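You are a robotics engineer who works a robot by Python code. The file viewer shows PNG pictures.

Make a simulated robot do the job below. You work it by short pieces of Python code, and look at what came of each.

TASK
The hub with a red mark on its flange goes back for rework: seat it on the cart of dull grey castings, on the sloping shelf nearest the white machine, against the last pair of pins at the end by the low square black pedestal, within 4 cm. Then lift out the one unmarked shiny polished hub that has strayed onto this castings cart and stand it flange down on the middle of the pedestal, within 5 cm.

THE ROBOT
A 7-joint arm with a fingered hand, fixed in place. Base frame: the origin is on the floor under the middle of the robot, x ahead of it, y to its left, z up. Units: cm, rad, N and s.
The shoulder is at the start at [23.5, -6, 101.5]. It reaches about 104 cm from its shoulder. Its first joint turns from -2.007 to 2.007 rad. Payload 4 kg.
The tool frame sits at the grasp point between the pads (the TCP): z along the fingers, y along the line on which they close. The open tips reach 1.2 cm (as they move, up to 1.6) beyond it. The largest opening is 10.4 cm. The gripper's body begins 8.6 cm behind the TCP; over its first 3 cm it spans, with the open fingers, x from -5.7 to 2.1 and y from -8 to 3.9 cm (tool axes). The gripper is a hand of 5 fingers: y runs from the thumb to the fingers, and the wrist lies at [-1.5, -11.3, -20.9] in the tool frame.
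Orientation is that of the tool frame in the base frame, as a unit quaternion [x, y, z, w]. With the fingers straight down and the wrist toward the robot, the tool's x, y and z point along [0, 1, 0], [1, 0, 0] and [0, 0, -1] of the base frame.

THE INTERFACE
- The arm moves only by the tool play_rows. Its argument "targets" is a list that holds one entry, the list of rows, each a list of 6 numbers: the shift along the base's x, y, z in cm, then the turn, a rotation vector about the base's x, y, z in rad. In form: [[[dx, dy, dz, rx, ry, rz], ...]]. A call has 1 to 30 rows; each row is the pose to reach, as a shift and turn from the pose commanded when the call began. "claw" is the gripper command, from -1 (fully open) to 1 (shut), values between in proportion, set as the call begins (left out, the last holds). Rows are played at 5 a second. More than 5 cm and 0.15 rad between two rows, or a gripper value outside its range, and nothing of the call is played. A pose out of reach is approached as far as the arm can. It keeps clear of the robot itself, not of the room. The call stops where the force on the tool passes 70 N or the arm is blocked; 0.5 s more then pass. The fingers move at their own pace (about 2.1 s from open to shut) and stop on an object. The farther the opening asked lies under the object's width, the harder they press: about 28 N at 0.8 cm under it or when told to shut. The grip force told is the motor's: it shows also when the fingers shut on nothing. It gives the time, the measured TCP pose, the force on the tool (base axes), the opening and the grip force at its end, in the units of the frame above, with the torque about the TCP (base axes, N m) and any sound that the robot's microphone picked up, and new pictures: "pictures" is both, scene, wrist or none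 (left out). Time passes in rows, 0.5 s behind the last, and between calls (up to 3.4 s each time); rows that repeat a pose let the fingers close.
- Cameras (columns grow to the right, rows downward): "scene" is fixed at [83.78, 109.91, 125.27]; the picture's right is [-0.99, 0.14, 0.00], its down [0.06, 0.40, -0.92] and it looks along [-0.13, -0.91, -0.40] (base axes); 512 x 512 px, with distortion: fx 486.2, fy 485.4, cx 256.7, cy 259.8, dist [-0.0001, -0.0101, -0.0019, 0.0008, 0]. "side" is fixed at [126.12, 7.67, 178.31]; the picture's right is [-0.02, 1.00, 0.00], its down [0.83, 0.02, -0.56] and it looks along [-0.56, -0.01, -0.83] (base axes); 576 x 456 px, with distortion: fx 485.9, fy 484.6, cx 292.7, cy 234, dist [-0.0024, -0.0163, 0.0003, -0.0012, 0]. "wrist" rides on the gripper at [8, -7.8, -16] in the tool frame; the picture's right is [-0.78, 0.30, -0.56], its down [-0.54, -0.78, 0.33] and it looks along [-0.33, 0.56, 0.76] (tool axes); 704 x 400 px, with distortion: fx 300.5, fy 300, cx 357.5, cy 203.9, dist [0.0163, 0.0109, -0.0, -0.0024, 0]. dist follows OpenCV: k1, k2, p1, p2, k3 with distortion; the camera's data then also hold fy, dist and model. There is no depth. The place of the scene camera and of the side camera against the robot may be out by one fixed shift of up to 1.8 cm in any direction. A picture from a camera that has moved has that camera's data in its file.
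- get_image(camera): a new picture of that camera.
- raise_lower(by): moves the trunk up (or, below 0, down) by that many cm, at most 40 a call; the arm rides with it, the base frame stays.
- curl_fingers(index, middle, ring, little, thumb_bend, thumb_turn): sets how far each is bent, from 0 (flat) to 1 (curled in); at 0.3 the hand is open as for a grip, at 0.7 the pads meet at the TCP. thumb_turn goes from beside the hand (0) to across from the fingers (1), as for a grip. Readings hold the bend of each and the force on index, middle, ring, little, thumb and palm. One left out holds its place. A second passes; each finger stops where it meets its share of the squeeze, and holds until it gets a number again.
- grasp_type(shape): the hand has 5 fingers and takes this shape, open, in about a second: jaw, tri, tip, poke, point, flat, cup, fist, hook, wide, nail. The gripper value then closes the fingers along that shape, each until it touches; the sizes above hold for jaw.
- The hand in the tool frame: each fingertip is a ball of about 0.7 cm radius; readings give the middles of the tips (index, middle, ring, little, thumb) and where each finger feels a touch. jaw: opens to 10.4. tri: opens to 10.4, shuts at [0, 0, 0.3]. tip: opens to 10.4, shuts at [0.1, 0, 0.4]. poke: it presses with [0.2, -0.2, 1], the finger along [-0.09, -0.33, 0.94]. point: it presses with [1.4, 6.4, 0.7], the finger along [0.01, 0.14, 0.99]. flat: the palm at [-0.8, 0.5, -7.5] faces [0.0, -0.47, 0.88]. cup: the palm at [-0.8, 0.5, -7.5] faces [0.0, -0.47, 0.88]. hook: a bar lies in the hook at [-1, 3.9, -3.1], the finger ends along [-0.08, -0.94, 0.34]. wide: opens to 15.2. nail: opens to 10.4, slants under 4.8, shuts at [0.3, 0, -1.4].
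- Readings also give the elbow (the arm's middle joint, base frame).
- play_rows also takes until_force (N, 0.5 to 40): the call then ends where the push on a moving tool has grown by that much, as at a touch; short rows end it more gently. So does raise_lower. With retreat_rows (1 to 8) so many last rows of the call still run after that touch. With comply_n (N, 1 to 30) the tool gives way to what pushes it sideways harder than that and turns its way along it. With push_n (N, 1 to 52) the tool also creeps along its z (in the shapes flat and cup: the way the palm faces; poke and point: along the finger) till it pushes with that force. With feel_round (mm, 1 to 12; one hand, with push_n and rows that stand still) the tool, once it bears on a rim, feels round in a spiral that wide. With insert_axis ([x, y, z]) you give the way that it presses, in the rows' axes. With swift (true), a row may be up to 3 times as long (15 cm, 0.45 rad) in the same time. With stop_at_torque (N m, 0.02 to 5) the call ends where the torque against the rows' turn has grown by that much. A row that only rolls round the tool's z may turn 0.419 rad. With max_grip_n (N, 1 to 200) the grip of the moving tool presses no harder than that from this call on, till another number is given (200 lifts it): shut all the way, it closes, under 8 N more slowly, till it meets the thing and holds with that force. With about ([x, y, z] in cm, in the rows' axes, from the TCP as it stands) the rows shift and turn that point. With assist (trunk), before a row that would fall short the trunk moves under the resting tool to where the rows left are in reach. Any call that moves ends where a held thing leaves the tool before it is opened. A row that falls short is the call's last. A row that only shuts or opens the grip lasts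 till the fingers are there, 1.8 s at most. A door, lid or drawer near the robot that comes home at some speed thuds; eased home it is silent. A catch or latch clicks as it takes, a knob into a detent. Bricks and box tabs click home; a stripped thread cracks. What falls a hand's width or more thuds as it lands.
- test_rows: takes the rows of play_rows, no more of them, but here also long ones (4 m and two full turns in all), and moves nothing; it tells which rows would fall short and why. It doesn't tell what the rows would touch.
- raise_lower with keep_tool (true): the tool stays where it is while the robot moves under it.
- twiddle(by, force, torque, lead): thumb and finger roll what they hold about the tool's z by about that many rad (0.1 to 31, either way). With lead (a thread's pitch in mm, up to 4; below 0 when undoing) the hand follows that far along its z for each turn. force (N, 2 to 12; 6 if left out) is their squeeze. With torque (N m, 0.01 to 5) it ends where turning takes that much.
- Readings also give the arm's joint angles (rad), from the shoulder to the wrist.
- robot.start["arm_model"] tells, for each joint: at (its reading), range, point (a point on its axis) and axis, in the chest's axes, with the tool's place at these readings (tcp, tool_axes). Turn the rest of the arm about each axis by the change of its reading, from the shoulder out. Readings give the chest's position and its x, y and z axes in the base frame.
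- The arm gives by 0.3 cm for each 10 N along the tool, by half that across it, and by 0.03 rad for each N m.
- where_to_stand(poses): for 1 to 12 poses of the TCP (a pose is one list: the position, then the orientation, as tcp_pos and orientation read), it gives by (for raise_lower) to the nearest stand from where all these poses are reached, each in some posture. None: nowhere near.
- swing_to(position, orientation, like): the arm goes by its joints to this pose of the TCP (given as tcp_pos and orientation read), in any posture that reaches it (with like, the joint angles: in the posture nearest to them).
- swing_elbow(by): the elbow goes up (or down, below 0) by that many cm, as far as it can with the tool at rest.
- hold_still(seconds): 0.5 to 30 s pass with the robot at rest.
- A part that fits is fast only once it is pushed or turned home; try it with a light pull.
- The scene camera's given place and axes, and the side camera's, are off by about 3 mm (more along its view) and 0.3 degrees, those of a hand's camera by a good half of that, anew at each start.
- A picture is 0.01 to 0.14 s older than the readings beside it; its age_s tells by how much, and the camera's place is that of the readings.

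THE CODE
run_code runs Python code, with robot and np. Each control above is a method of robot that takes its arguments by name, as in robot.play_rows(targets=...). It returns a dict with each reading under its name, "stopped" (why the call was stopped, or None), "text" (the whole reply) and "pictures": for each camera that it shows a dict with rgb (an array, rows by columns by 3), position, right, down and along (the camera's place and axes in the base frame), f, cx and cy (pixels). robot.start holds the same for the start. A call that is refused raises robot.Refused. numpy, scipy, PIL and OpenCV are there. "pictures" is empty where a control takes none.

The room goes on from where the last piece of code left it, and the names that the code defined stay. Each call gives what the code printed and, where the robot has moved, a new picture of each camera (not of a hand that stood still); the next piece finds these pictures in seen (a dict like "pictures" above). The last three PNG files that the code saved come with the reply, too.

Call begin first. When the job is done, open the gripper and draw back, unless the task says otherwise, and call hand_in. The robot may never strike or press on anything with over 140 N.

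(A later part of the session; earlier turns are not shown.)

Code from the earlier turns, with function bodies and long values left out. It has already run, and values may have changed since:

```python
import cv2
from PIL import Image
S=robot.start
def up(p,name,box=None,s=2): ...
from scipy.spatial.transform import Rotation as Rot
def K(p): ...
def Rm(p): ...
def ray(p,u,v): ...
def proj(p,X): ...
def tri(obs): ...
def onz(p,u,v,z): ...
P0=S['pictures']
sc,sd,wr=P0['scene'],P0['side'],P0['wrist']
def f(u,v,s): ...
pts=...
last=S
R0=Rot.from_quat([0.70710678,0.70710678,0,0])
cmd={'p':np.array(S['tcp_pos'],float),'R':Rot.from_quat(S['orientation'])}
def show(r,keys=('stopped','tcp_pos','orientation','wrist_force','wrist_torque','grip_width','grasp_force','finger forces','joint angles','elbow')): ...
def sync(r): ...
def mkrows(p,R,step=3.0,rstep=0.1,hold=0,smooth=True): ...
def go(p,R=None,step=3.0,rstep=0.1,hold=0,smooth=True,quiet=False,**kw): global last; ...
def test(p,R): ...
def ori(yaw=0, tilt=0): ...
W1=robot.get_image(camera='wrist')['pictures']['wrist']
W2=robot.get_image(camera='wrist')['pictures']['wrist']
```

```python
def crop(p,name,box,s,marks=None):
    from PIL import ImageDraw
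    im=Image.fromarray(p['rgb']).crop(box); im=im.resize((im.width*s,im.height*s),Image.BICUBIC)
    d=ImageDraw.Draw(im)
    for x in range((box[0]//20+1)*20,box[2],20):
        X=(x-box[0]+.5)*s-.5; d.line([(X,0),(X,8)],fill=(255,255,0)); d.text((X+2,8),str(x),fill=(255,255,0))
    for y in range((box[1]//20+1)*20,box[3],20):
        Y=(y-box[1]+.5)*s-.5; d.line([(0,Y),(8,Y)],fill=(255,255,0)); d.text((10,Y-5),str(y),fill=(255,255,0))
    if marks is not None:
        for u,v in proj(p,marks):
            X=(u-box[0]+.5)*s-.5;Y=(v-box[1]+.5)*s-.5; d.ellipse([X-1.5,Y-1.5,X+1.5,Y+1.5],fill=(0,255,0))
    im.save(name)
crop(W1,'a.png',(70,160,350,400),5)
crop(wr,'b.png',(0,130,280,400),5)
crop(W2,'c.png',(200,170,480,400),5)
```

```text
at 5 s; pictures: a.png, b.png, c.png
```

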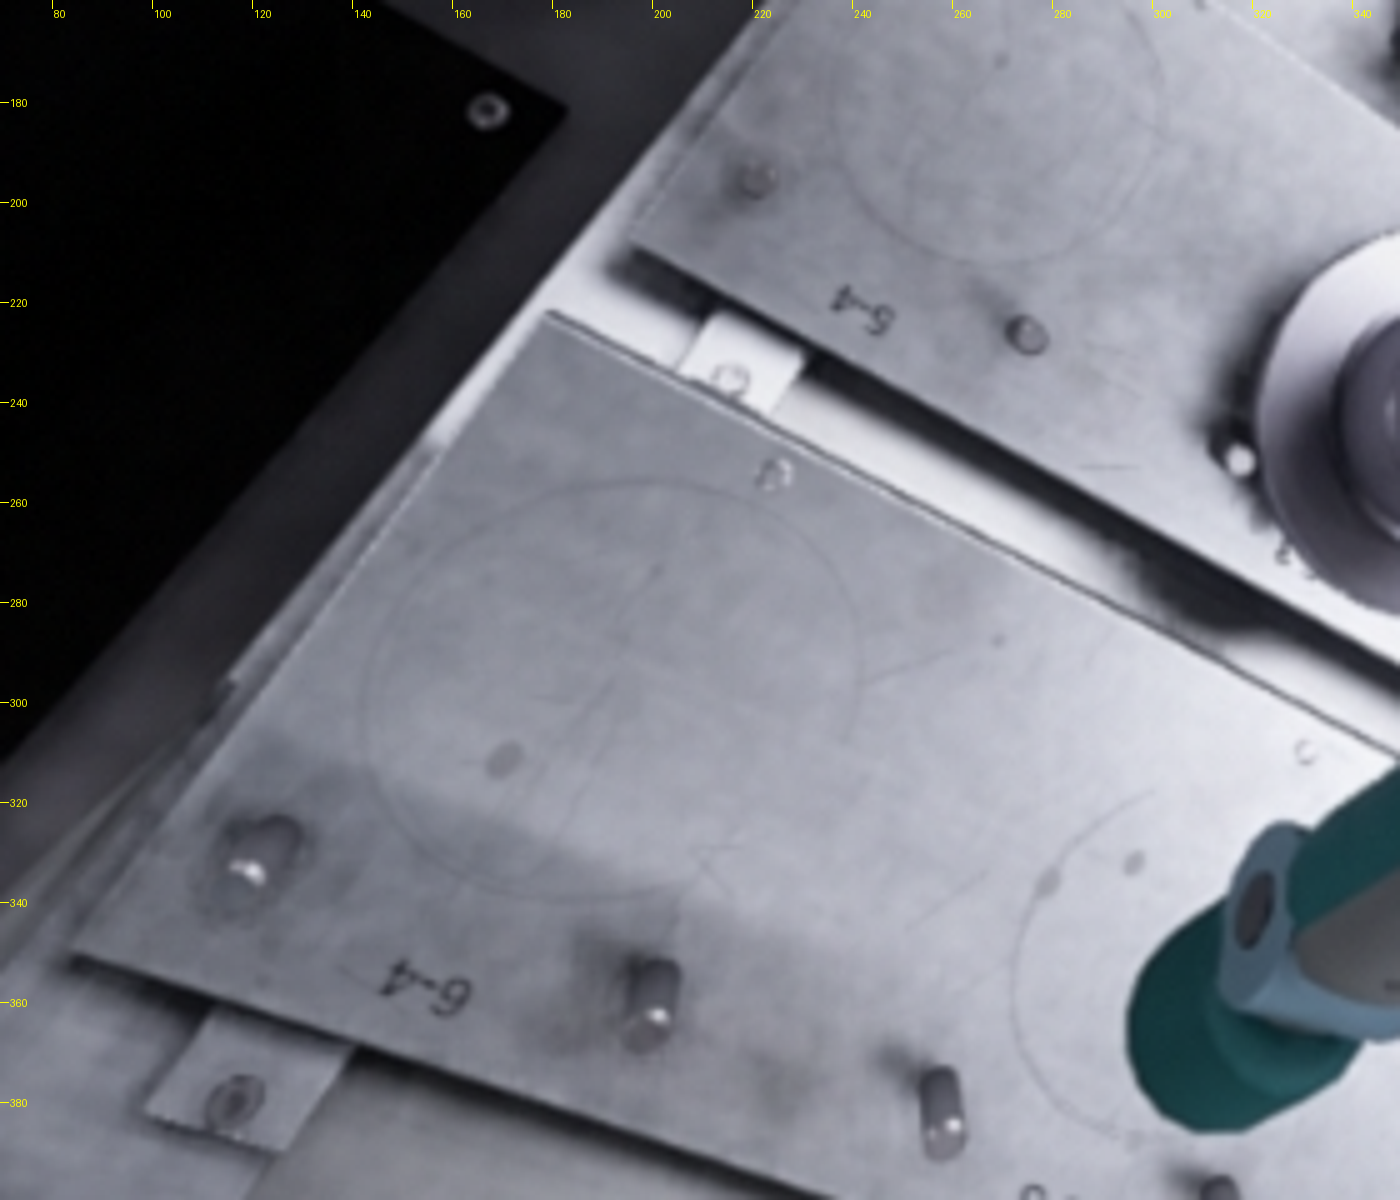

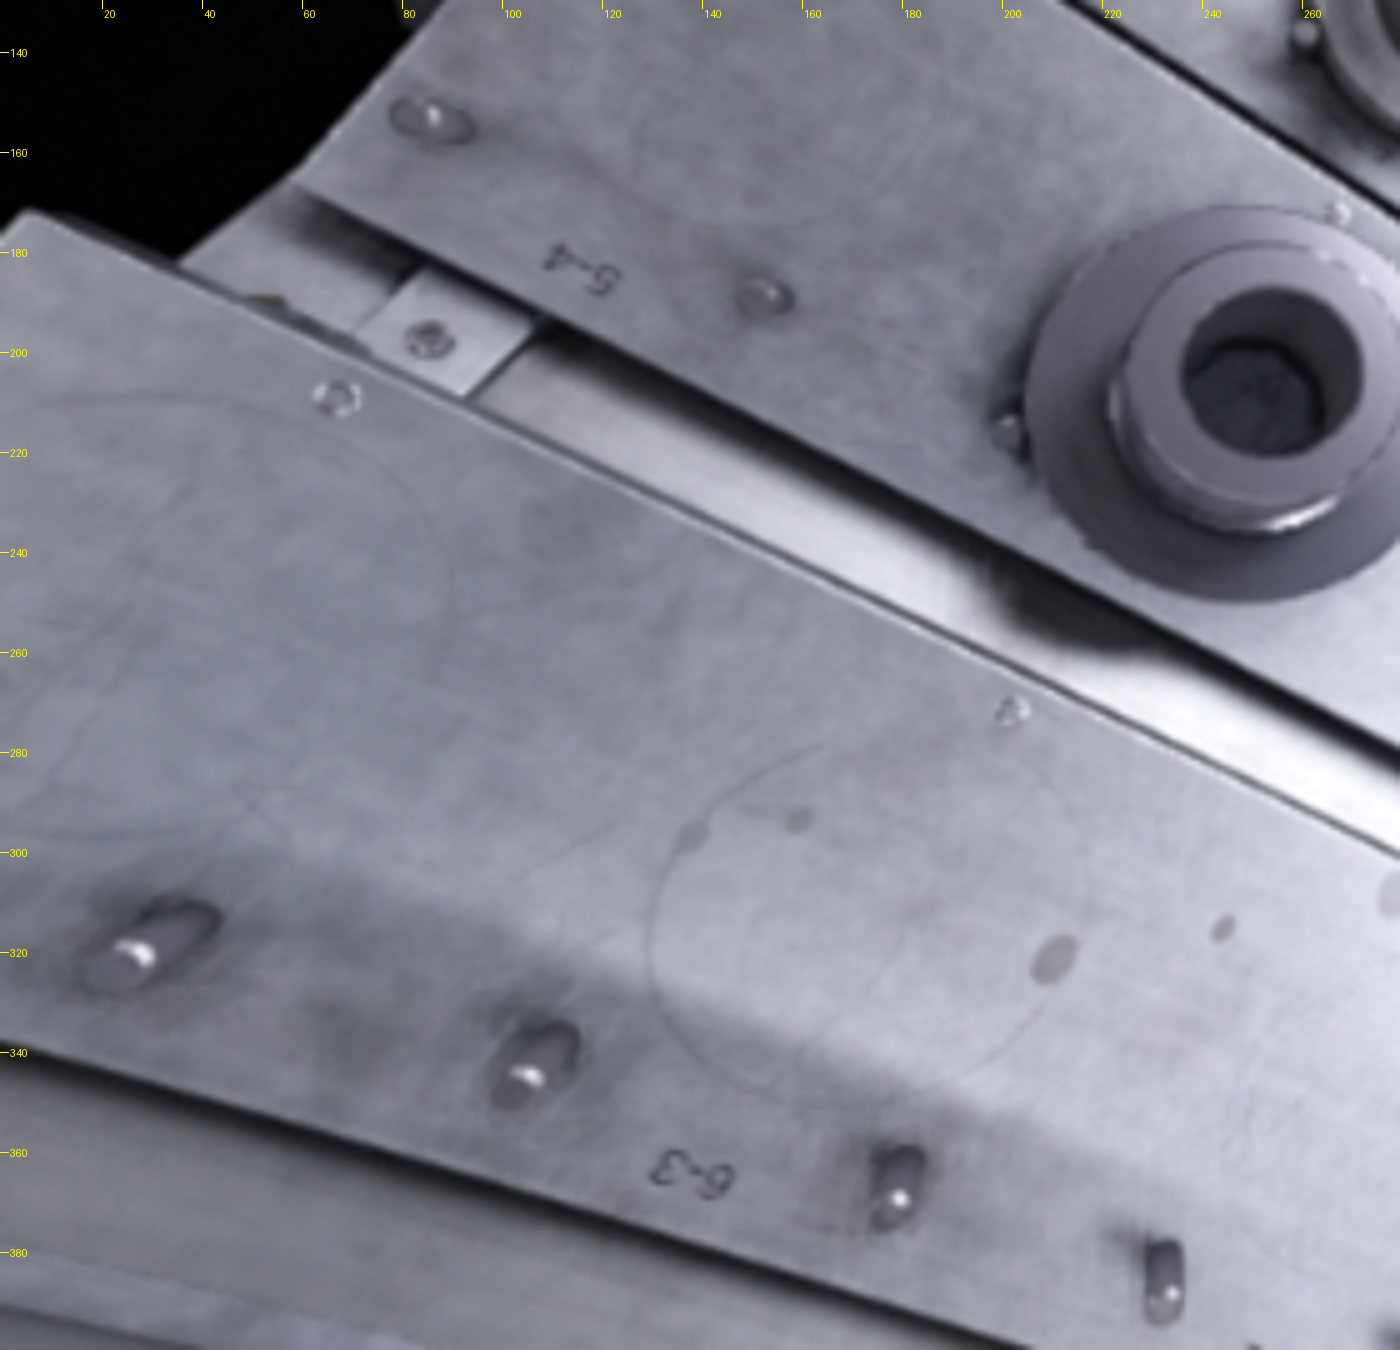

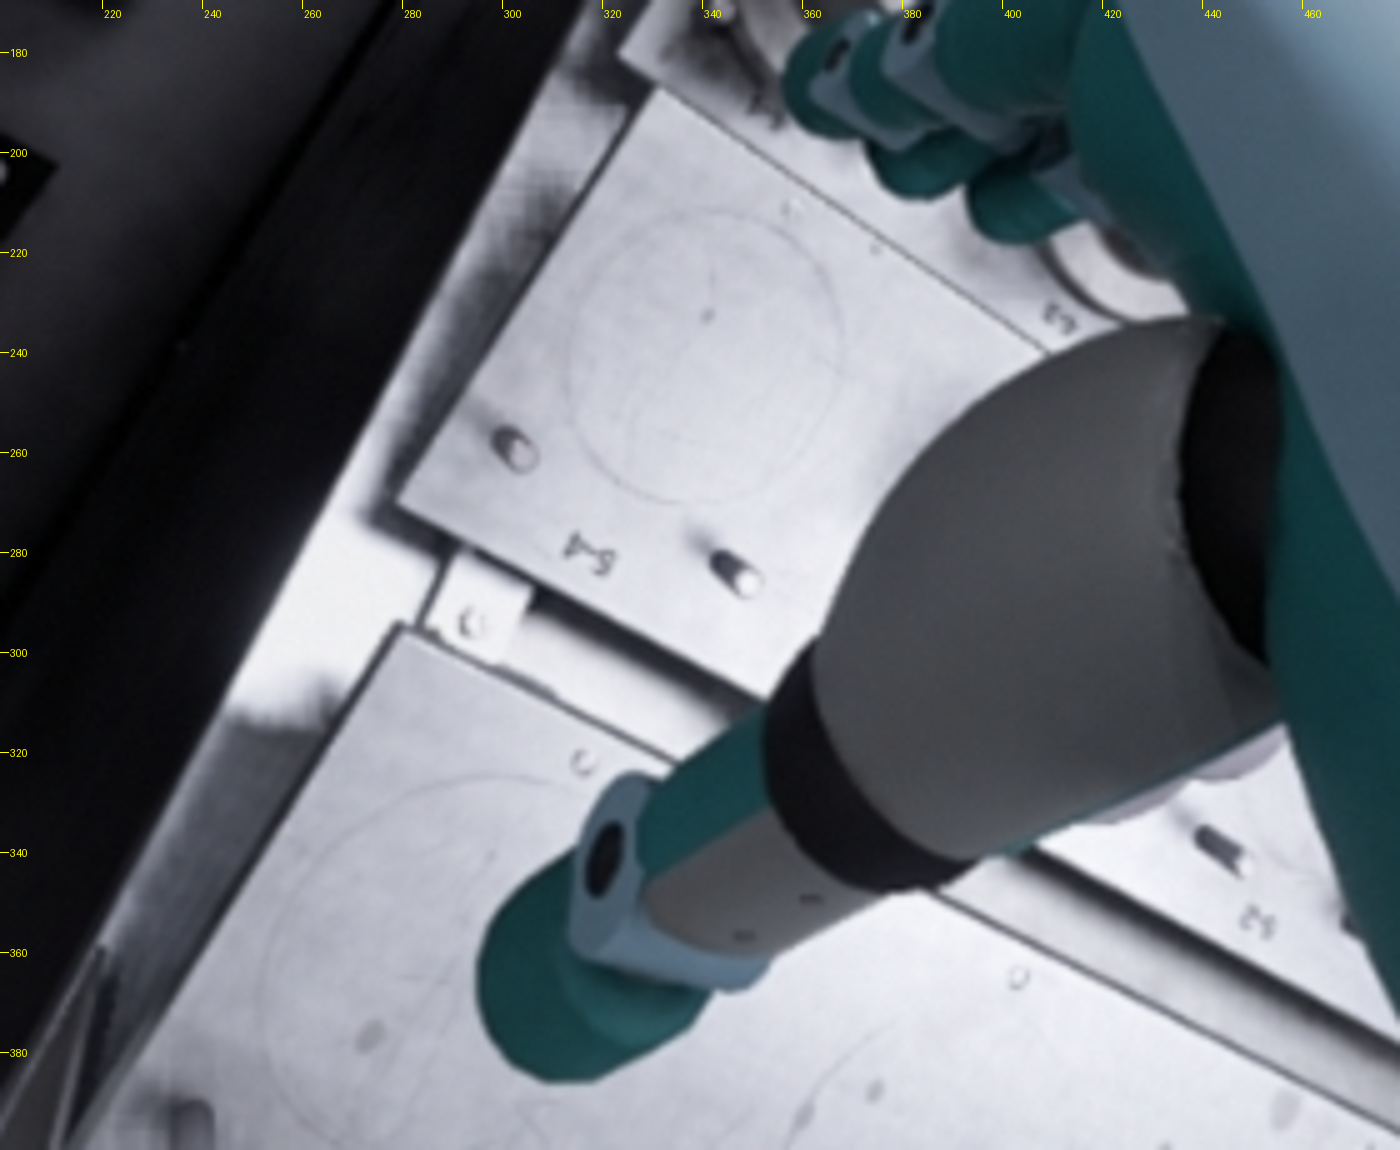

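```python
def cp(p,box,s): return lambda u,v:(p,box[0]+(u+.5)/s-.5,box[1]+(v+.5)/s-.5)
A=cp(W1,(70,160),5);B=cp(wr,(0,130),5);C=cp(W2,(200,170),5)
D=cp(sd,(60,150),6);E=cp(sc,(160,110),7)
pts={'screw1':[A(773,474),B(337,398),C(583,763)],
'screw2':[A(1305,751),B(1011,710),C(1018,977)],
'corner6hi':[A(546,318),B(27,211),C(402,630)],
'stain1':[A(504,760),C(370,1036)],
'stain2':[A(1047,882),B(692,836),C(804,1113)],
'stain3':[A(1134,863),B(798,820),C(876,1091)],
'l64':[A(425,987)],
'pinBbase':[A(657,978),B(190,922)],
'pinBtop':[A(646,1031),B(112,968)],
'pinCbase':[A(938,1083),B(555,1043)],
'pinCtop':[A(945,1140),B(515,1090)],
'c5lo':[A(630,243),B(290,182),C(397,501)],
'l54':[A(861,310),B(583,268),C(590,555)],
'p5Atop':[A(755,178),B(410,116),C(521,456)],
'p5Btop':[A(1030,337),B(755,295),C(748,581)],
'screwbr':[A(730,382),B(430,340),C(474,622)],
}
X={}
for k,o in pts.items():
    if len(o)>1: X[k],e=tri(o); print(k,X[k],e)
print('fixed cams')
print('corner6hi',tri([D(1066,500),E(640,560)]))
print('corner6lo',tri([D(1100,322),E(915,675)]))
print('corner5lo',tri([D(1062,690),E(518,722)]))
print('corner5hi',tri([D(1025,925),E(165,580)]))
print('pinA top',tri([D(1047,312),E(925,612)]),'base',tri([D(1048,357),E(905,652)]))
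print('pinB top',tri([D(848,310),E(884,557)]),'base',tri([D(850,354),E(866,595)]))
print('pin5A top',tri([D(1007,692),E(468,628)]),'pin5Btop',tri([D(790,686),E(452,570)]))
```

```text
screw1 [ 67.55 -10.54  93.53] [0.1  0.07 0.03]
screw2 [ 67.54 -24.7   93.6 ] [0.16 0.09 0.07]
corner6hi [68.28 -5.08 93.77] [0.2  0.11 0.1 ]
stain1 [61.02 -9.42 90.34] [0.09 0.09]
stain2 [ 62.87 -20.68  91.39] [0.14 0.06 0.08]
stain3 [ 63.9  -22.26  91.96] [0.14 0.06 0.09]
pinBbase [ 58.53 -14.34  89.56] [0.1 0.1]
pinBtop [ 57.62 -14.33  91.57] [0.06 0.06]
pinCbase [ 58.54 -20.92  89.49] [0.08 0.08]
pinCtop [ 57.64 -20.94  91.39] [0.09 0.09]
c5lo [72.57 -5.08 88.07] [0.2  0.09 0.11]
l54 [ 73.67 -10.59  88.74] [0.12 0.1  0.03]
p5Atop [74.21 -6.7  91.28] [0.09 0.04 0.05]
p5Btop [ 74.26 -14.3   91.33] [0.13 0.07 0.06]
screwbr [71.05 -8.93 86.74] [0.14 0.06 0.08]
fixed cams
corner6hi (array([68.37, -5.22, 93.05]), array([0.14, 0.14]))
corner6lo (array([57.92, -5.18, 88.82]), array([0.78, 0.78]))
corner5lo (array([72.73, -5.55, 87.2 ]), array([0.14, 0.14]))
corner5hi (array([84.89, -5.16, 92.99]), array([0.1, 0.1]))
pinA top (array([57.7 , -7.12, 90.16]), array([0.13, 0.13])) base (array([58.5 , -7.17, 88.59]), array([0.01, 0.01]))
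pinB top (array([ 57.69, -14.75,  90.11]), array([0.11, 0.11])) base (array([ 58.45, -14.83,  88.53]), array([0.02, 0.02]))
pin5A top (array([74.44, -7.05, 90.21]), array([0.01, 0.01])) pin5Btop (array([ 74.37, -14.67,  90.22]), array([0., 0.]))
at 5 s; pictures: none, as the robot has not moved
```

```python
AM=S['arm_model']
def fk(q,chest=np.array([23.67,-0.06,101.45])):
    R=np.eye(3);t=np.zeros(3);pts=[]
    for i in range(7):
        p=np.array(AM['point'][i]);a=np.array(AM['axis'][i]);a=a/np.linalg.norm(a)
        pts.append(R@p+t+chest)
        Ri=Rot.from_rotvec(a*(q[i]-AM['at'][i])).as_matrix()
        t=R@(p-Ri@p)+t;R=R@Ri
    return R@np.array(AM['tcp'])+t+chest, R@np.array(AM['tool_axes']).T, np.array(pts)
print(fk(last['joint angles'])[:2])
from scipy.optimize import least_squares
lo,hi=np.array(AM['range']).T
def ik(p,R,q0,dz=0):
    ch=np.array([23.67,-0.06,101.45+dz])
    def res(q):
        P,M,_=fk(q,ch); return np.r_[(P-p),30*Rot.from_matrix(M@R.as_matrix().T).as_rotvec(),0.05*(q-q0)]
    s=least_squares(res,np.clip(q0,lo+.06,hi-.06),bounds=(lo+.05,hi-.05))
    return s.x,np.linalg.norm(s.fun[:6]),fk(s.x,ch)[2]
nrm=np.array([-np.sin(np.radians(25)),0,np.cos(np.radians(25))]);ups=np.array([nrm[2],0,-nrm[0]])
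seat=np.array([62.9,-10.55,91.35])
q0=np.array(last['joint angles'])
print(ori(0,-25).apply([0,0,1]),-nrm)
for dz in(0,-15,15):
  for yaw in(-90,-45,0,45,90):
    q,e,pt=ik(seat+nrm*4,ori(yaw,-25),q0,dz)
    q2,e2,pt2=ik(np.array([79.8,36,76.5]),ori(yaw,0),q0,dz)
    print(dz,yaw,q,round(e,2),pt[3],pt[5],'|',q2,round(e2,2))
```

```text
(array([ 67.78,  -2.9 , 112.27]), array([[-0.,  1., -0.],
       [ 1.,  0., -0.],
       [-0., -0., -1.]]))
[ 0.42  0.   -0.91] [ 0.42 -0.   -0.91]
0 -90 [ 1.61 -0.26  1.74  2.52 -0.98  0.55  2.73] 1.53 [ 27.99   5.56 142.26] [ 52.76   1.22 114.02] | [-0.9   1.26 -0.33  0.82 -0.16  1.53  2.33] 0.0
0 -45 [ 1.57 -0.26  1.58  2.52  1.4  -0.29 -0.48] 8.09 [ 27.53   5.13 142.42] [ 52.84  -1.95 115.24] | [-1.09  1.08 -0.51  1.32 -0.26  0.85  1.79] 0.0
0 0 [ 1.7   0.78  1.75  2.52  1.07 -0.53 -1.59] 9.37 [ 23.74 -35.5  132.22] [ 51.34 -15.93 115.36] | [-1.16  0.99 -0.65  1.64  0.24  0.17  0.67] 0.0
0 45 [-1.48 -0.26 -1.93  2.52 -1.63 -0.59  0.36] 3.64 [ 26.22 -18.69 142.08] [ 49.72 -21.95 112.64] | [-0.45  0.87  0.2   1.68 -0.04 -0.03 -0.21] 0.0
0 90 [ 0.95  0.14  0.5   2.41  1.    0.86 -2.95] 0.0 [ 30.6  -12.6  142.99] [ 53.74 -21.9  114.57] | [-0.03  1.13  0.79  1.44 -0.21  0.47 -1.05] 0.0
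-15 -90 [ 0.21 -0.26  0.37  2.34 -0.8   0.93  2.34] 0.0 [ 16.55  -3.   128.4 ] [ 51.     0.8  113.29] | [-0.88  1.08 -0.31  0.77 -0.22  1.73  2.26] 0.0
-15 -45 [-0.16 -0.26  0.    2.51  1.64 -0.61 -0.86] 4.13 [ 16.45  -7.15 128.47] [ 47.87  -2.01 108.07] | [-0.98  0.83 -0.31  1.29 -0.48  1.09  1.79] 0.0
-15 0 [ 0.37 -0.26  0.    2.52 -1.26 -0.39  1.06] 4.83 [ 16.83  -3.4  128.47] [ 46.48 -14.77 107.95] | [-1.06  0.7  -0.48  1.61 -0.3   0.42  1.  ] 0.0
-15 45 [ 0.5  -0.26 -0.03  2.42  1.26  0.87 -2.26] 0.0 [ 17.17  -2.64 128.47] [ 46.07 -19.64 111.  ] | [-0.39  0.64  0.28  1.65 -0.14  0.24 -0.1 ] 0.0
-15 90 [ 0.36 -0.11 -0.12  2.18  0.82  1.19 -2.56] 0.0 [ 22.58  -6.14 129.08] [ 53.74 -21.89 114.57] | [-0.03  0.89  0.8   1.41 -0.05  0.67 -1.04] 0.0
15 -90 [ 0.68  0.99  1.1   2.52  1.39 -1.57  0.36] 3.31 [ 54.09 -26.13 138.37] [ 54.95   2.17 113.31] | [-0.54  1.66  0.95  0.6   1.76 -1.74 -0.47] 0.0
15 -45 [ 0.86  1.43  1.27  2.52  0.76 -1.96 -0.57] 9.64 [ 53.95 -35.46 121.42] [ 54.8    0.54 109.89] | [-1.12  1.38 -0.59  1.2  -0.09  0.73  1.81] 0.0
15 0 [ 1.62  2.07  1.52  2.52  0.61 -1.15 -2.35] 10.74 [ 25.77 -43.21  95.92] [ 52.21 -19.21 108.33] | [-1.12  1.28 -0.59  1.53  0.54  0.03  0.5 ] 0.0
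15 45 [ 1.64  1.43  1.29  2.52  0.87 -0.37 -2.78] 4.62 [ 24.36 -48.29 121.46] [ 50.54 -23.29 110.53] | [-0.45  1.16  0.2   1.57 -0.03 -0.21 -0.29] 0.0
15 90 [ 1.45  1.02  1.17  2.47 -0.79  0.2  -1.48] 0.0 [ 31.54 -42.21 137.47] [ 53.73 -21.89 114.57] | [-0.06  1.41  0.76  1.32 -0.32  0.36 -1.11] 0.0
at 5 s; pictures: none, as the robot has not moved
```

```python
Rc=R0.inv().as_matrix()@Rm(wr).T   # camera axes in tool
pc=np.array([8,-7.8,-16.])
def cam(p,M):
    c=dict(wr);c['position']=p+M@pc;a=M@Rc;c['right'],c['down'],c['along']=a.T;return c
T=np.array([-100,70,130.])
rng=np.random.default_rng(0);best=[]
qref=ik(np.array([70,35,115.]),ori(90),q0)[0];print(qref)
for i in range(60000):
    q=np.clip(qref+rng.normal(size=7)*[.6,.3,.6,.4,.9,.8,1.0],lo+.2,hi-.2)
    P,M,pt=fk(q)
    if not(P[1]>35 and 112<P[2]<150 and P[0]>35 and pt[5][2]>110): continue
    c=cam(P,M);x=Rm(c)@(T-c['position'])
    if x[2]<=0: continue
    u,v=357+300*x[0]/x[2],204+300*x[1]/x[2]
    if (80<u<280 and 60<v<340) or (80<u<620 and 50<v<110):
        best.append((np.linalg.norm(q-qref),q,P,Rot.from_matrix(M),u,v))
best.sort(key=lambda b:b[0])
for b in best[:8]: print(round(b[0],2),b[1],b[2],b[3].as_matrix()[:,2],round((b[3]*ori(90).inv()).magnitude(),2),int(b[4]),int(b[5]))
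```

```text
[ 0.01  0.47  0.84  1.42  0.17  0.97 -0.94]
0.9 [-0.17  0.52  1.12  1.3   0.85  1.44 -0.88] [ 38.39  43.7  134.24] [-0.74 -0.   -0.67] 1.08 175 85
0.9 [-0.15  0.69  1.4   1.34  0.82  1.01 -0.87] [ 37.07  51.21 136.78] [-0.82  0.23 -0.52] 1.16 84 163
0.91 [-0.19  0.68  1.38  1.25  0.57  1.44 -1.15] [ 36.62  43.89 132.2 ] [-0.6   0.06 -0.8 ] 1.25 270 53
0.91 [-0.02  0.8   1.12  1.22  0.8   1.4  -0.77] [ 56.64  41.59 127.86] [-0.87  0.16 -0.47] 1.15 85 164
0.91 [ 0.16  0.48  1.32  1.46  0.73  1.43 -0.7 ] [ 42.12  36.5  131.59] [-0.74 -0.05 -0.67] 0.94 122 58
0.94 [-0.15  0.69  1.36  1.34  0.85  1.22 -0.84] [ 36.71  47.05 136.23] [-0.86  0.06 -0.5 ] 1.24 171 165
0.97 [-0.15  0.77  1.09  1.65  0.98  1.17 -0.95] [ 39.83  46.78 117.91] [-0.94 -0.01 -0.33] 1.3 143 175
0.97 [-0.18  0.75  1.02  1.2   0.63  1.64 -0.65] [ 49.84  40.03 124.11] [-0.8  -0.24 -0.55] 1.12 177 68
at 5 s; pictures: none, as the robot has not moved
```

```python
r=go([70,12,120],ori(20))
r=go([78,36,112],ori(90),hold=1)
W3=robot.get_image(camera='wrist')['pictures']['wrist']
Rl=Rot.from_matrix(best[3][3].as_matrix())
test([58,44,126],Rl)
```

```text
stopped=None | tcp_pos=[70.0, 12.07, 120.13] | orientation=[0.573, 0.819, -0.001, 0.003] | wrist_force=[-0.4, -0.5, -0.6] | wrist_torque=[0.02, 0.02, -0.02] | grip_width=10.34 | grasp_force=0.1 | finger forces=[0.1, 0.0, 0.0, 0.0, 0.1, 0.0] | joint angles=[0.154, -0.087, 0.459, 1.833, 0.08, 0.742, -0.075] | elbow=[23.64, -4.28, 144.33]
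stopped=None | tcp_pos=[77.89, 36.17, 112.12] | orientation=[0.0, 1.0, 0.0, 0.0] | wrist_force=[-0.8, 0.3, -0.7] | wrist_torque=[0.0, -0.04, 0.02] | grip_width=10.34 | grasp_force=0.1 | finger forces=[0.0, 0.1, 0.0, 0.0, 0.1, 0.0] | joint angles=[-0.103, 0.646, 0.733, 1.175, 0.105, 1.045, -0.969] | elbow=[51.22, -0.17, 133.27]
every row is in reach
fingertips at the last pose, as now bent (base frame): [[56.7, 48.9, 129.1], [57.5, 49.8, 127.9], [58.6, 50.5, 126.8], [61.0, 50.7, 126.5], [58.3, 39.0, 123.1]]
at 12 s; pictures: scene, wrist, side
```

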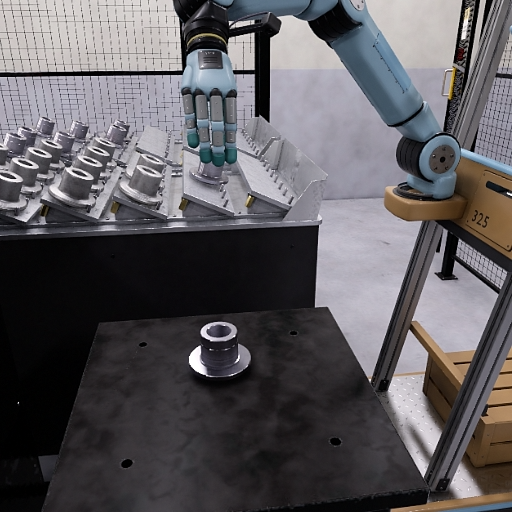

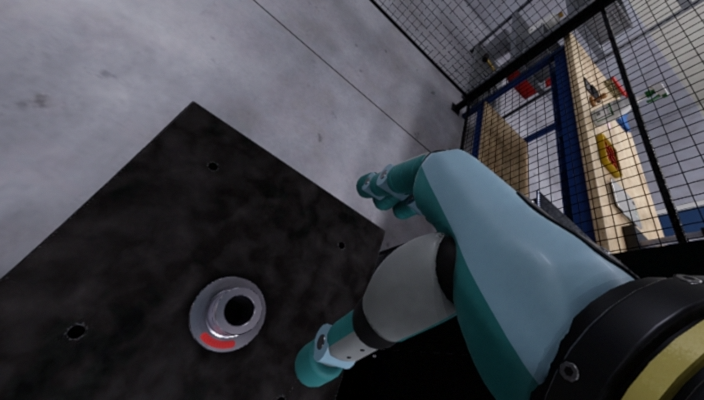

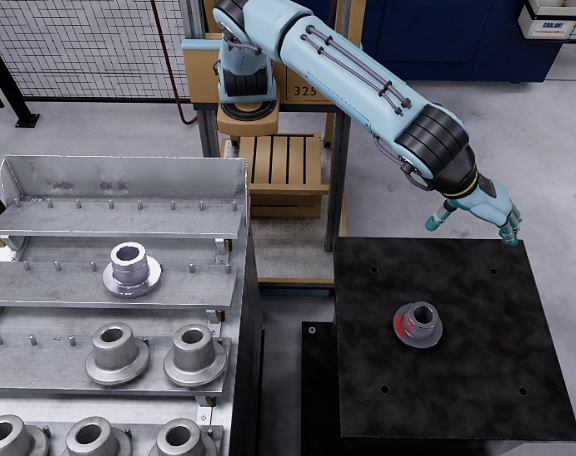

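```python
r=go([58,44,126],Rl,hold=1)
W4=robot.get_image(camera='wrist')['pictures']['wrist']
up(W4,'a.png',s=2)
```

```text
stopped=None | tcp_pos=[57.94, 44.1, 126.11] | orientation=[-0.168, 0.84, 0.19, -0.48] | wrist_force=[-0.9, -0.4, 0.3] | wrist_torque=[-0.01, 0.0, 0.01] | grip_width=10.34 | grasp_force=0.0 | finger forces=[0.1, 0.0, 0.0, 0.0, 0.0, 0.0] | joint angles=[-0.084, 0.864, 1.119, 1.141, 0.74, 1.388, -0.747] | elbow=[56.8, 0.66, 128.01]
at 15 s; pictures: scene, wrist, side, a.png
```

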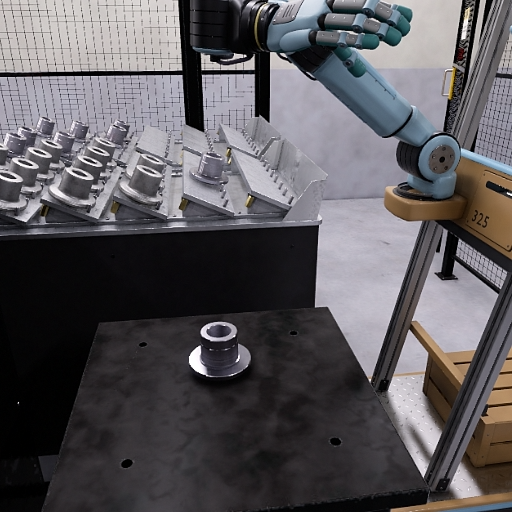

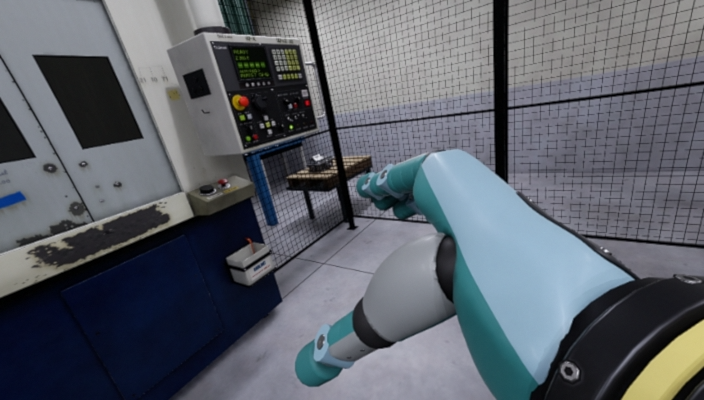

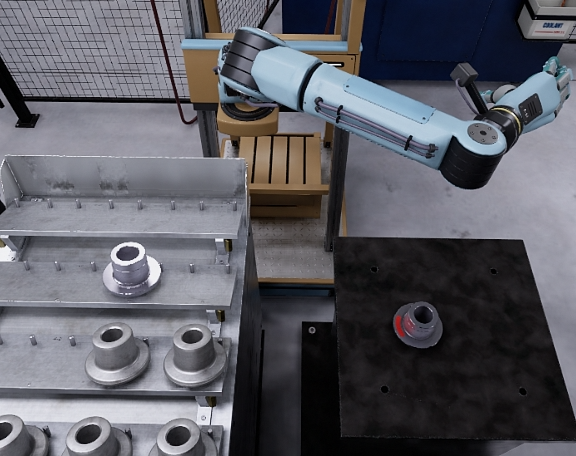

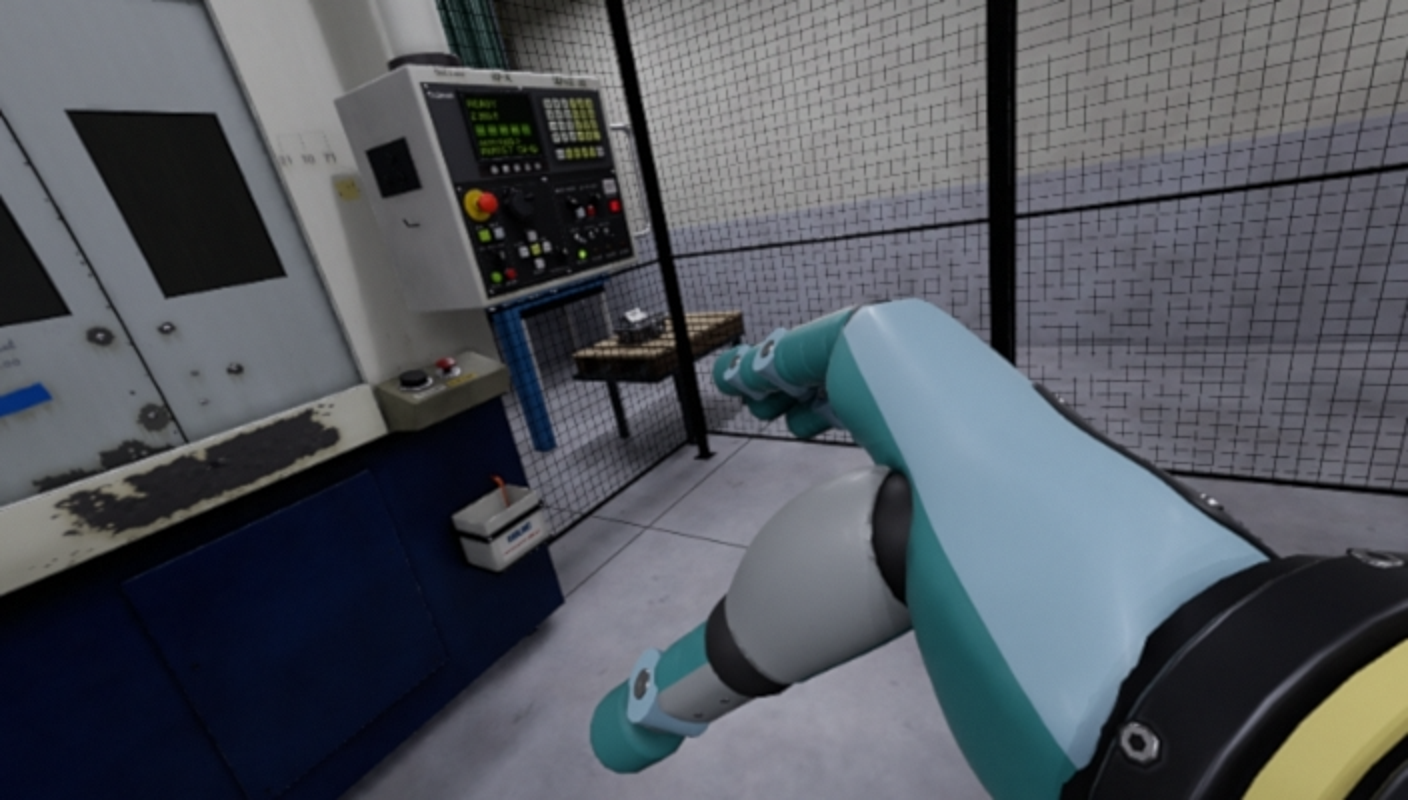

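```python
r=go([78,36,112],ori(90),hold=1)
r=robot.raise_lower(by=-15,keep_tool=True);show(r);print(r['chest position']);last=r
sync(r)
r=go([80,36,92],ori(90),hold=1)
W5=robot.get_image(camera='wrist')['pictures']['wrist']
crop(W5,'a.png',(200,170,480,400),5)
crop(W3,'b.png',(150,240,310,390),8)
```

```text
stopped=None | tcp_pos=[78.08, 36.07, 112.32] | orientation=[-0.003, 1.0, 0.001, -0.002] | wrist_force=[0.2, -1.0, -0.7] | wrist_torque=[0.0, 0.02, -0.02] | grip_width=10.34 | grasp_force=0.0 | finger forces=[0.0, 0.0, 0.0, 0.1, 0.1, 0.0] | joint angles=[-0.101, 0.651, 0.738, 1.166, 0.101, 1.052, -0.969] | elbow=[51.17, -0.4, 133.37]
stopped=None | tcp_pos=[77.97, 36.08, 112.34] | orientation=[-0.001, 1.0, 0.002, -0.003] | wrist_force=[-1.1, 0.8, -0.1] | wrist_torque=[0.01, 0.03, 0.0] | grip_width=10.34 | grasp_force=0.1 | finger forces=[0.0, 0.0, 0.1, 0.0, 0.2, 0.0] | joint angles=[-0.227, 0.616, 0.71, 0.78, 0.077, 1.403, -0.824] | elbow=[52.13, 2.54, 119.62]
[26.3, 0.01, 86.64]
stopped=None | tcp_pos=[80.0, 35.97, 92.01] | orientation=[-0.002, 1.0, -0.001, 0.001] | wrist_force=[-0.1, -0.1, 0.1] | wrist_torque=[0.04, -0.05, 0.01] | grip_width=10.41 | grasp_force=0.0 | finger forces=[0.0, 0.1, 0.0, 0.1, 0.0, 0.1] | joint angles=[-0.079, 0.656, 0.73, 1.312, 0.122, 0.913, -1.021] | elbow=[54.02, -1.21, 118.57]
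at 25 s; pictures: scene, wrist, side, a.png, b.png
```

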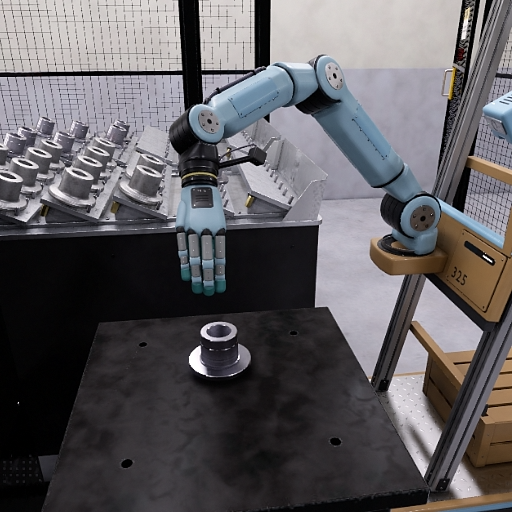

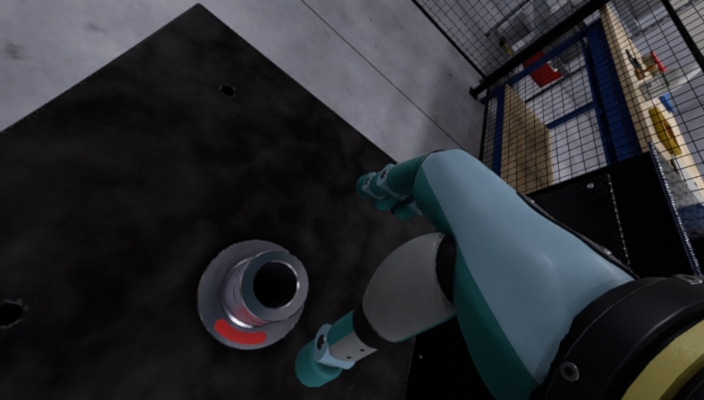

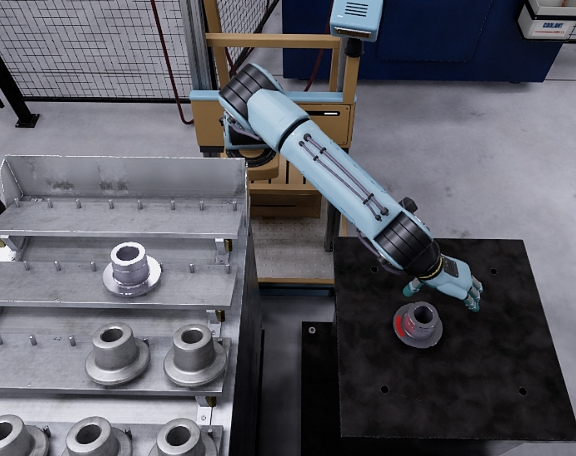

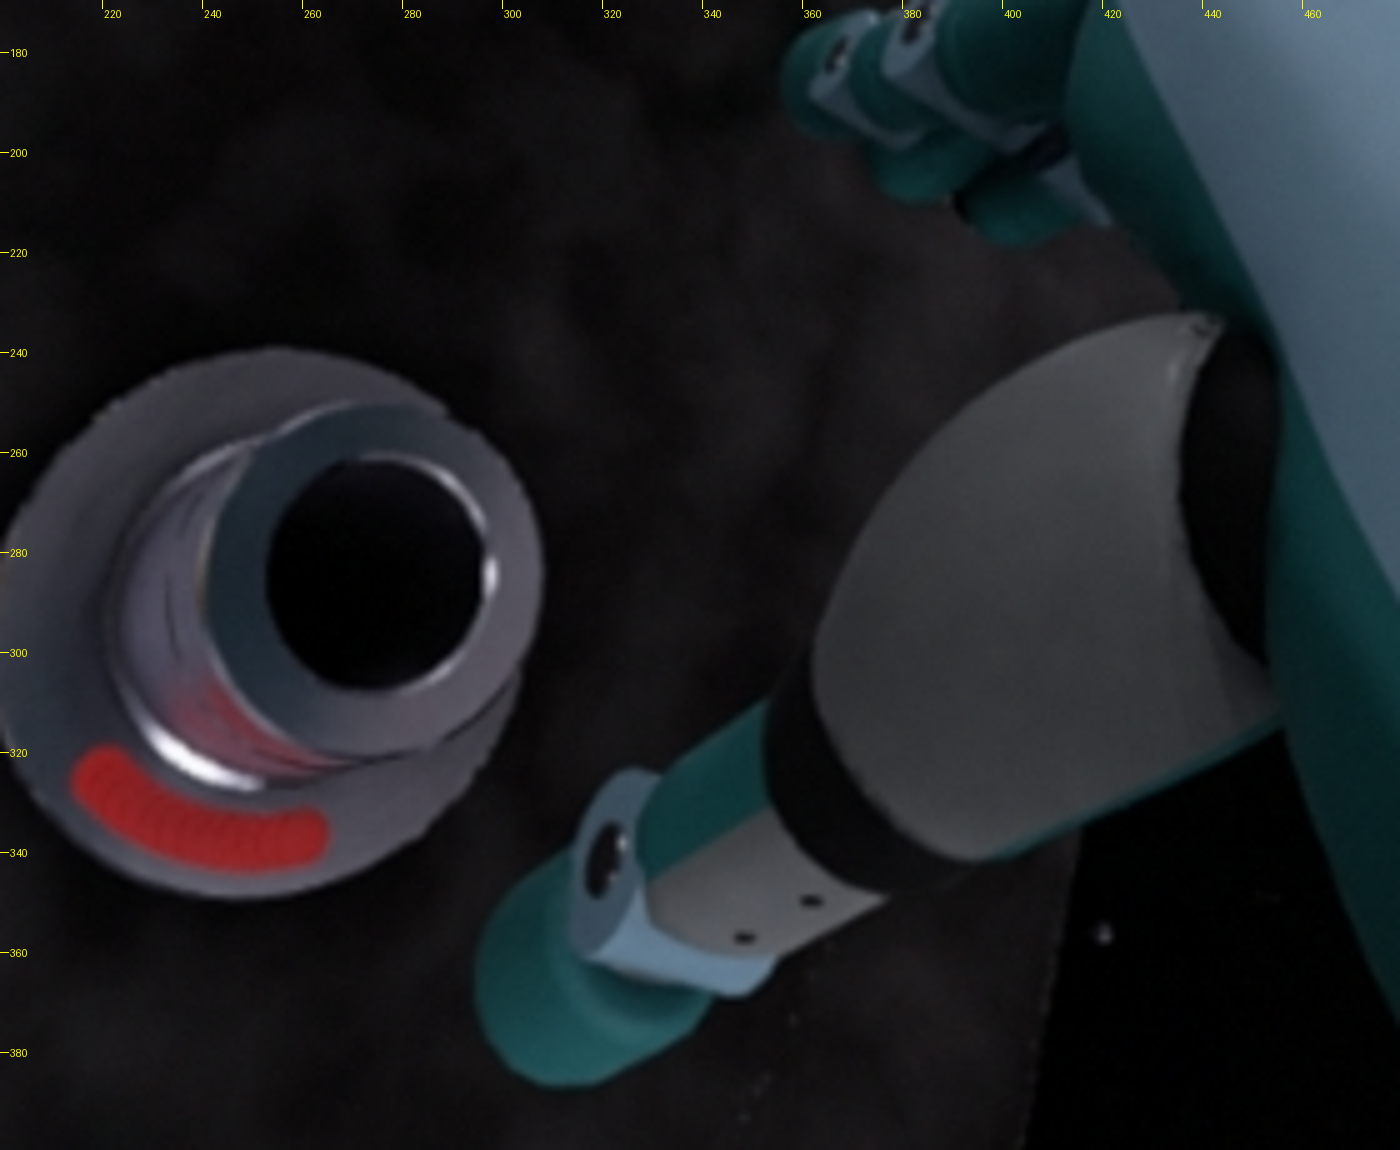

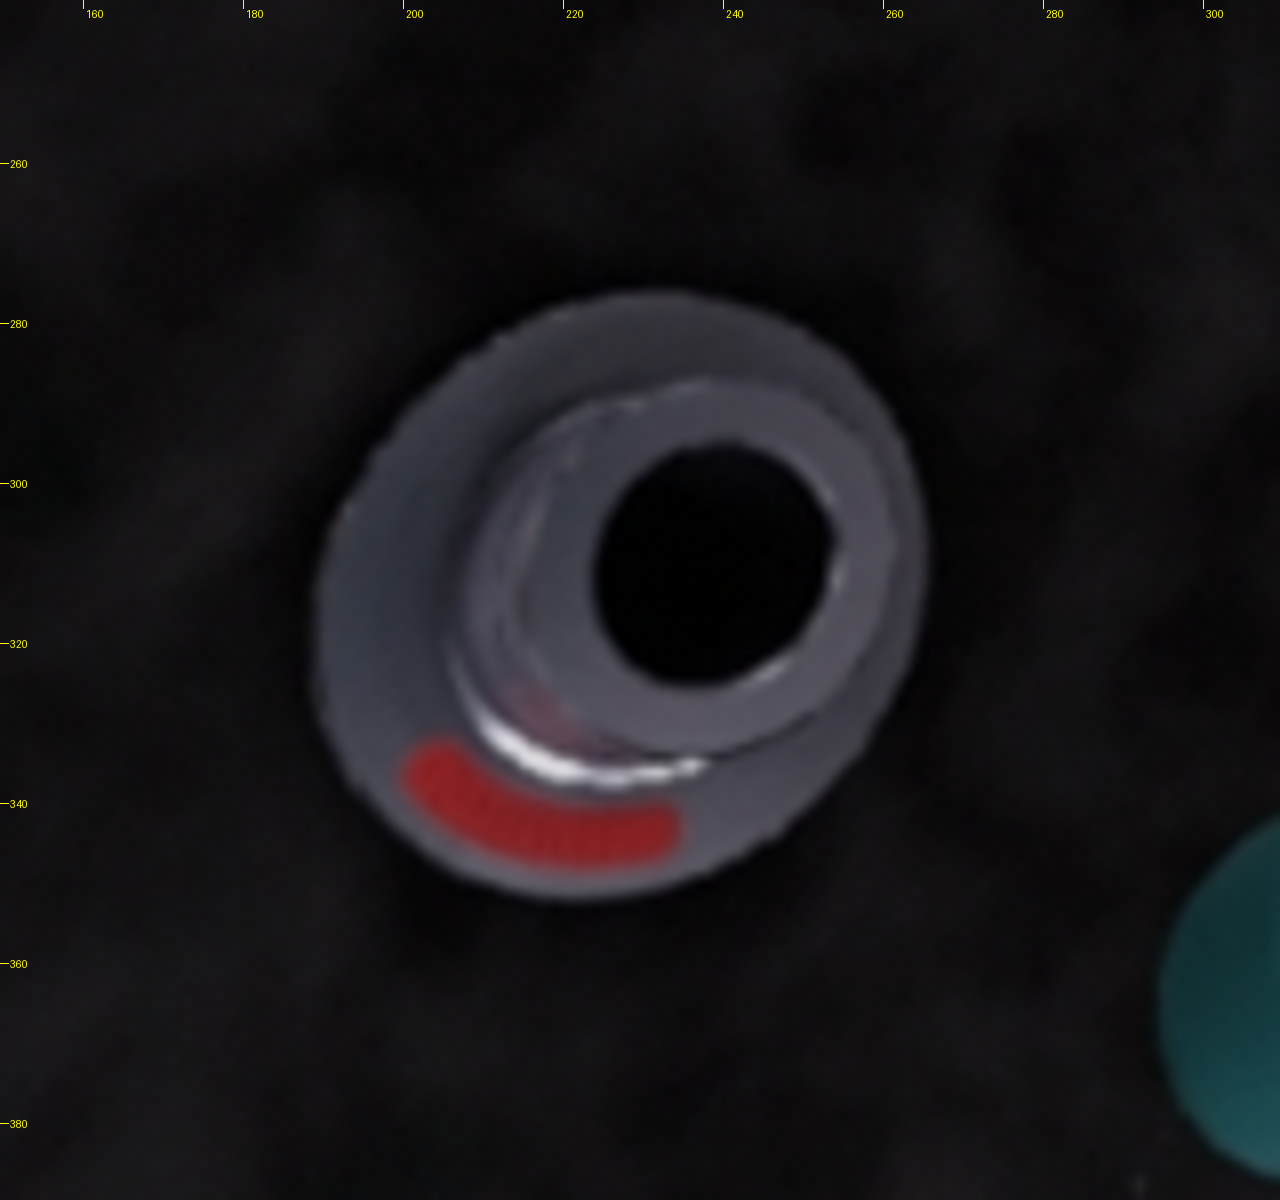

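```python
A=cp(W5,(200,170),5);B=cp(W3,(150,240),8)
print(tri([A(377,574),B(714,563)]))
for nm,o in {'h3':[(W3,213,166),(W5,228,90)],'h1':[(W3,76.5,331)],'h4':[(W3,341,245)]}.items():
    print(nm,[onz(*x,72.6) for x in o], tri(o) if len(o)>1 else '')
def fitc(obs,z):
    Pp=np.array([onz(*o,z)[:2] for o in obs]);s=np.linalg.lstsq(np.c_[2*Pp,np.ones(len(Pp))],(Pp**2).sum(1),rcond=None)[0]
    return s[:2],np.sqrt(s[2]+s[0]**2+s[1]**2)
for z in(79.6,80,80.4):
    print(z,'bore',fitc([A(267,580),A(375,458),A(487,570),A(370,690)],z),fitc([B(593,570),B(720,441),B(836,550),B(700,687)],z))
    print(z,'top',fitc([A(205,590),A(380,402),A(543,570),A(370,757)],z))
print('flange',fitc([A(280,348),A(100,412),A(0,580),A(60,820),A(240,899),A(420,835),A(518,690)],73.4),fitc([B(660,290),B(311,650),B(580,900),B(929,550),B(400,420),B(780,835)],73.4))
def testpath(wps):
    rows=[];p0,Rr=cmd['p'].copy(),cmd['R']
    for p,R in wps: rows.append(list(map(float,np.r_[np.array(p)-p0,(R*Rr.inv()).as_rotvec()])))
    print(robot.test_rows(targets=[rows])['text'])
for yaw in(90,75):
    testpath([([80,36,76.5],ori(yaw)),([78,33,106],ori(yaw)),([72,12,108],ori(yaw,-10)),([64,-10.5,106],ori(yaw,-25)),(seat+ups*1+nrm*9,ori(yaw,-25)),(seat+nrm*4,ori(yaw,-25)),(seat+nrm*14,ori(yaw,-25))])
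```

```text
(array([79.24, 35.56, 80.33]), array([0.04, 0.04]))
h3 [array([63.86, 57.15, 72.6 ]), array([63.76, 57.4 , 72.6 ])] (array([63.95, 56.71, 73.44]), array([0., 0.]))
h1 [array([63.87, 26.96, 72.6 ])] 
h4 [array([93.97, 57.08, 72.6 ])] 
79.6 bore (array([79.46, 35.87]), np.float64(2.1250234079612156)) (array([79.47, 35.7 ]), np.float64(2.124096319502643))
79.6 top (array([79.53, 35.87]), np.float64(3.2530168158471735))
80 bore (array([79.35, 35.76]), np.float64(2.095198518024404)) (array([79.39, 35.64]), np.float64(2.106642775383237))
80 top (array([79.42, 35.77]), np.float64(3.20736043948443))
80.4 bore (array([79.24, 35.65]), np.float64(2.065373628089134)) (array([79.31, 35.58]), np.float64(2.089189231262488))
80.4 top (array([79.31, 35.66]), np.float64(3.1617040631214675))
flange (array([79.59, 36.  ]), np.float64(5.811333672003633)) (array([79.57, 35.77]), np.float64(5.800661364032641))
every row is in reach
fingertips at the last pose, as now bent (base frame): [[56.6, -4.7, 103.4], [58.2, -4.6, 104.0], [59.5, -4.6, 105.1], [60.1, -4.8, 107.5], [57.1, -16.4, 103.8]]
every row is in reach
fingertips at the last pose, as now bent (base frame): [[58.0, -4.8, 104.0], [59.5, -5.1, 104.7], [60.8, -5.6, 105.7], [61.3, -6.1, 108.0], [55.7, -16.2, 103.1]]
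at 25 s; pictures: scene, wrist, side
```

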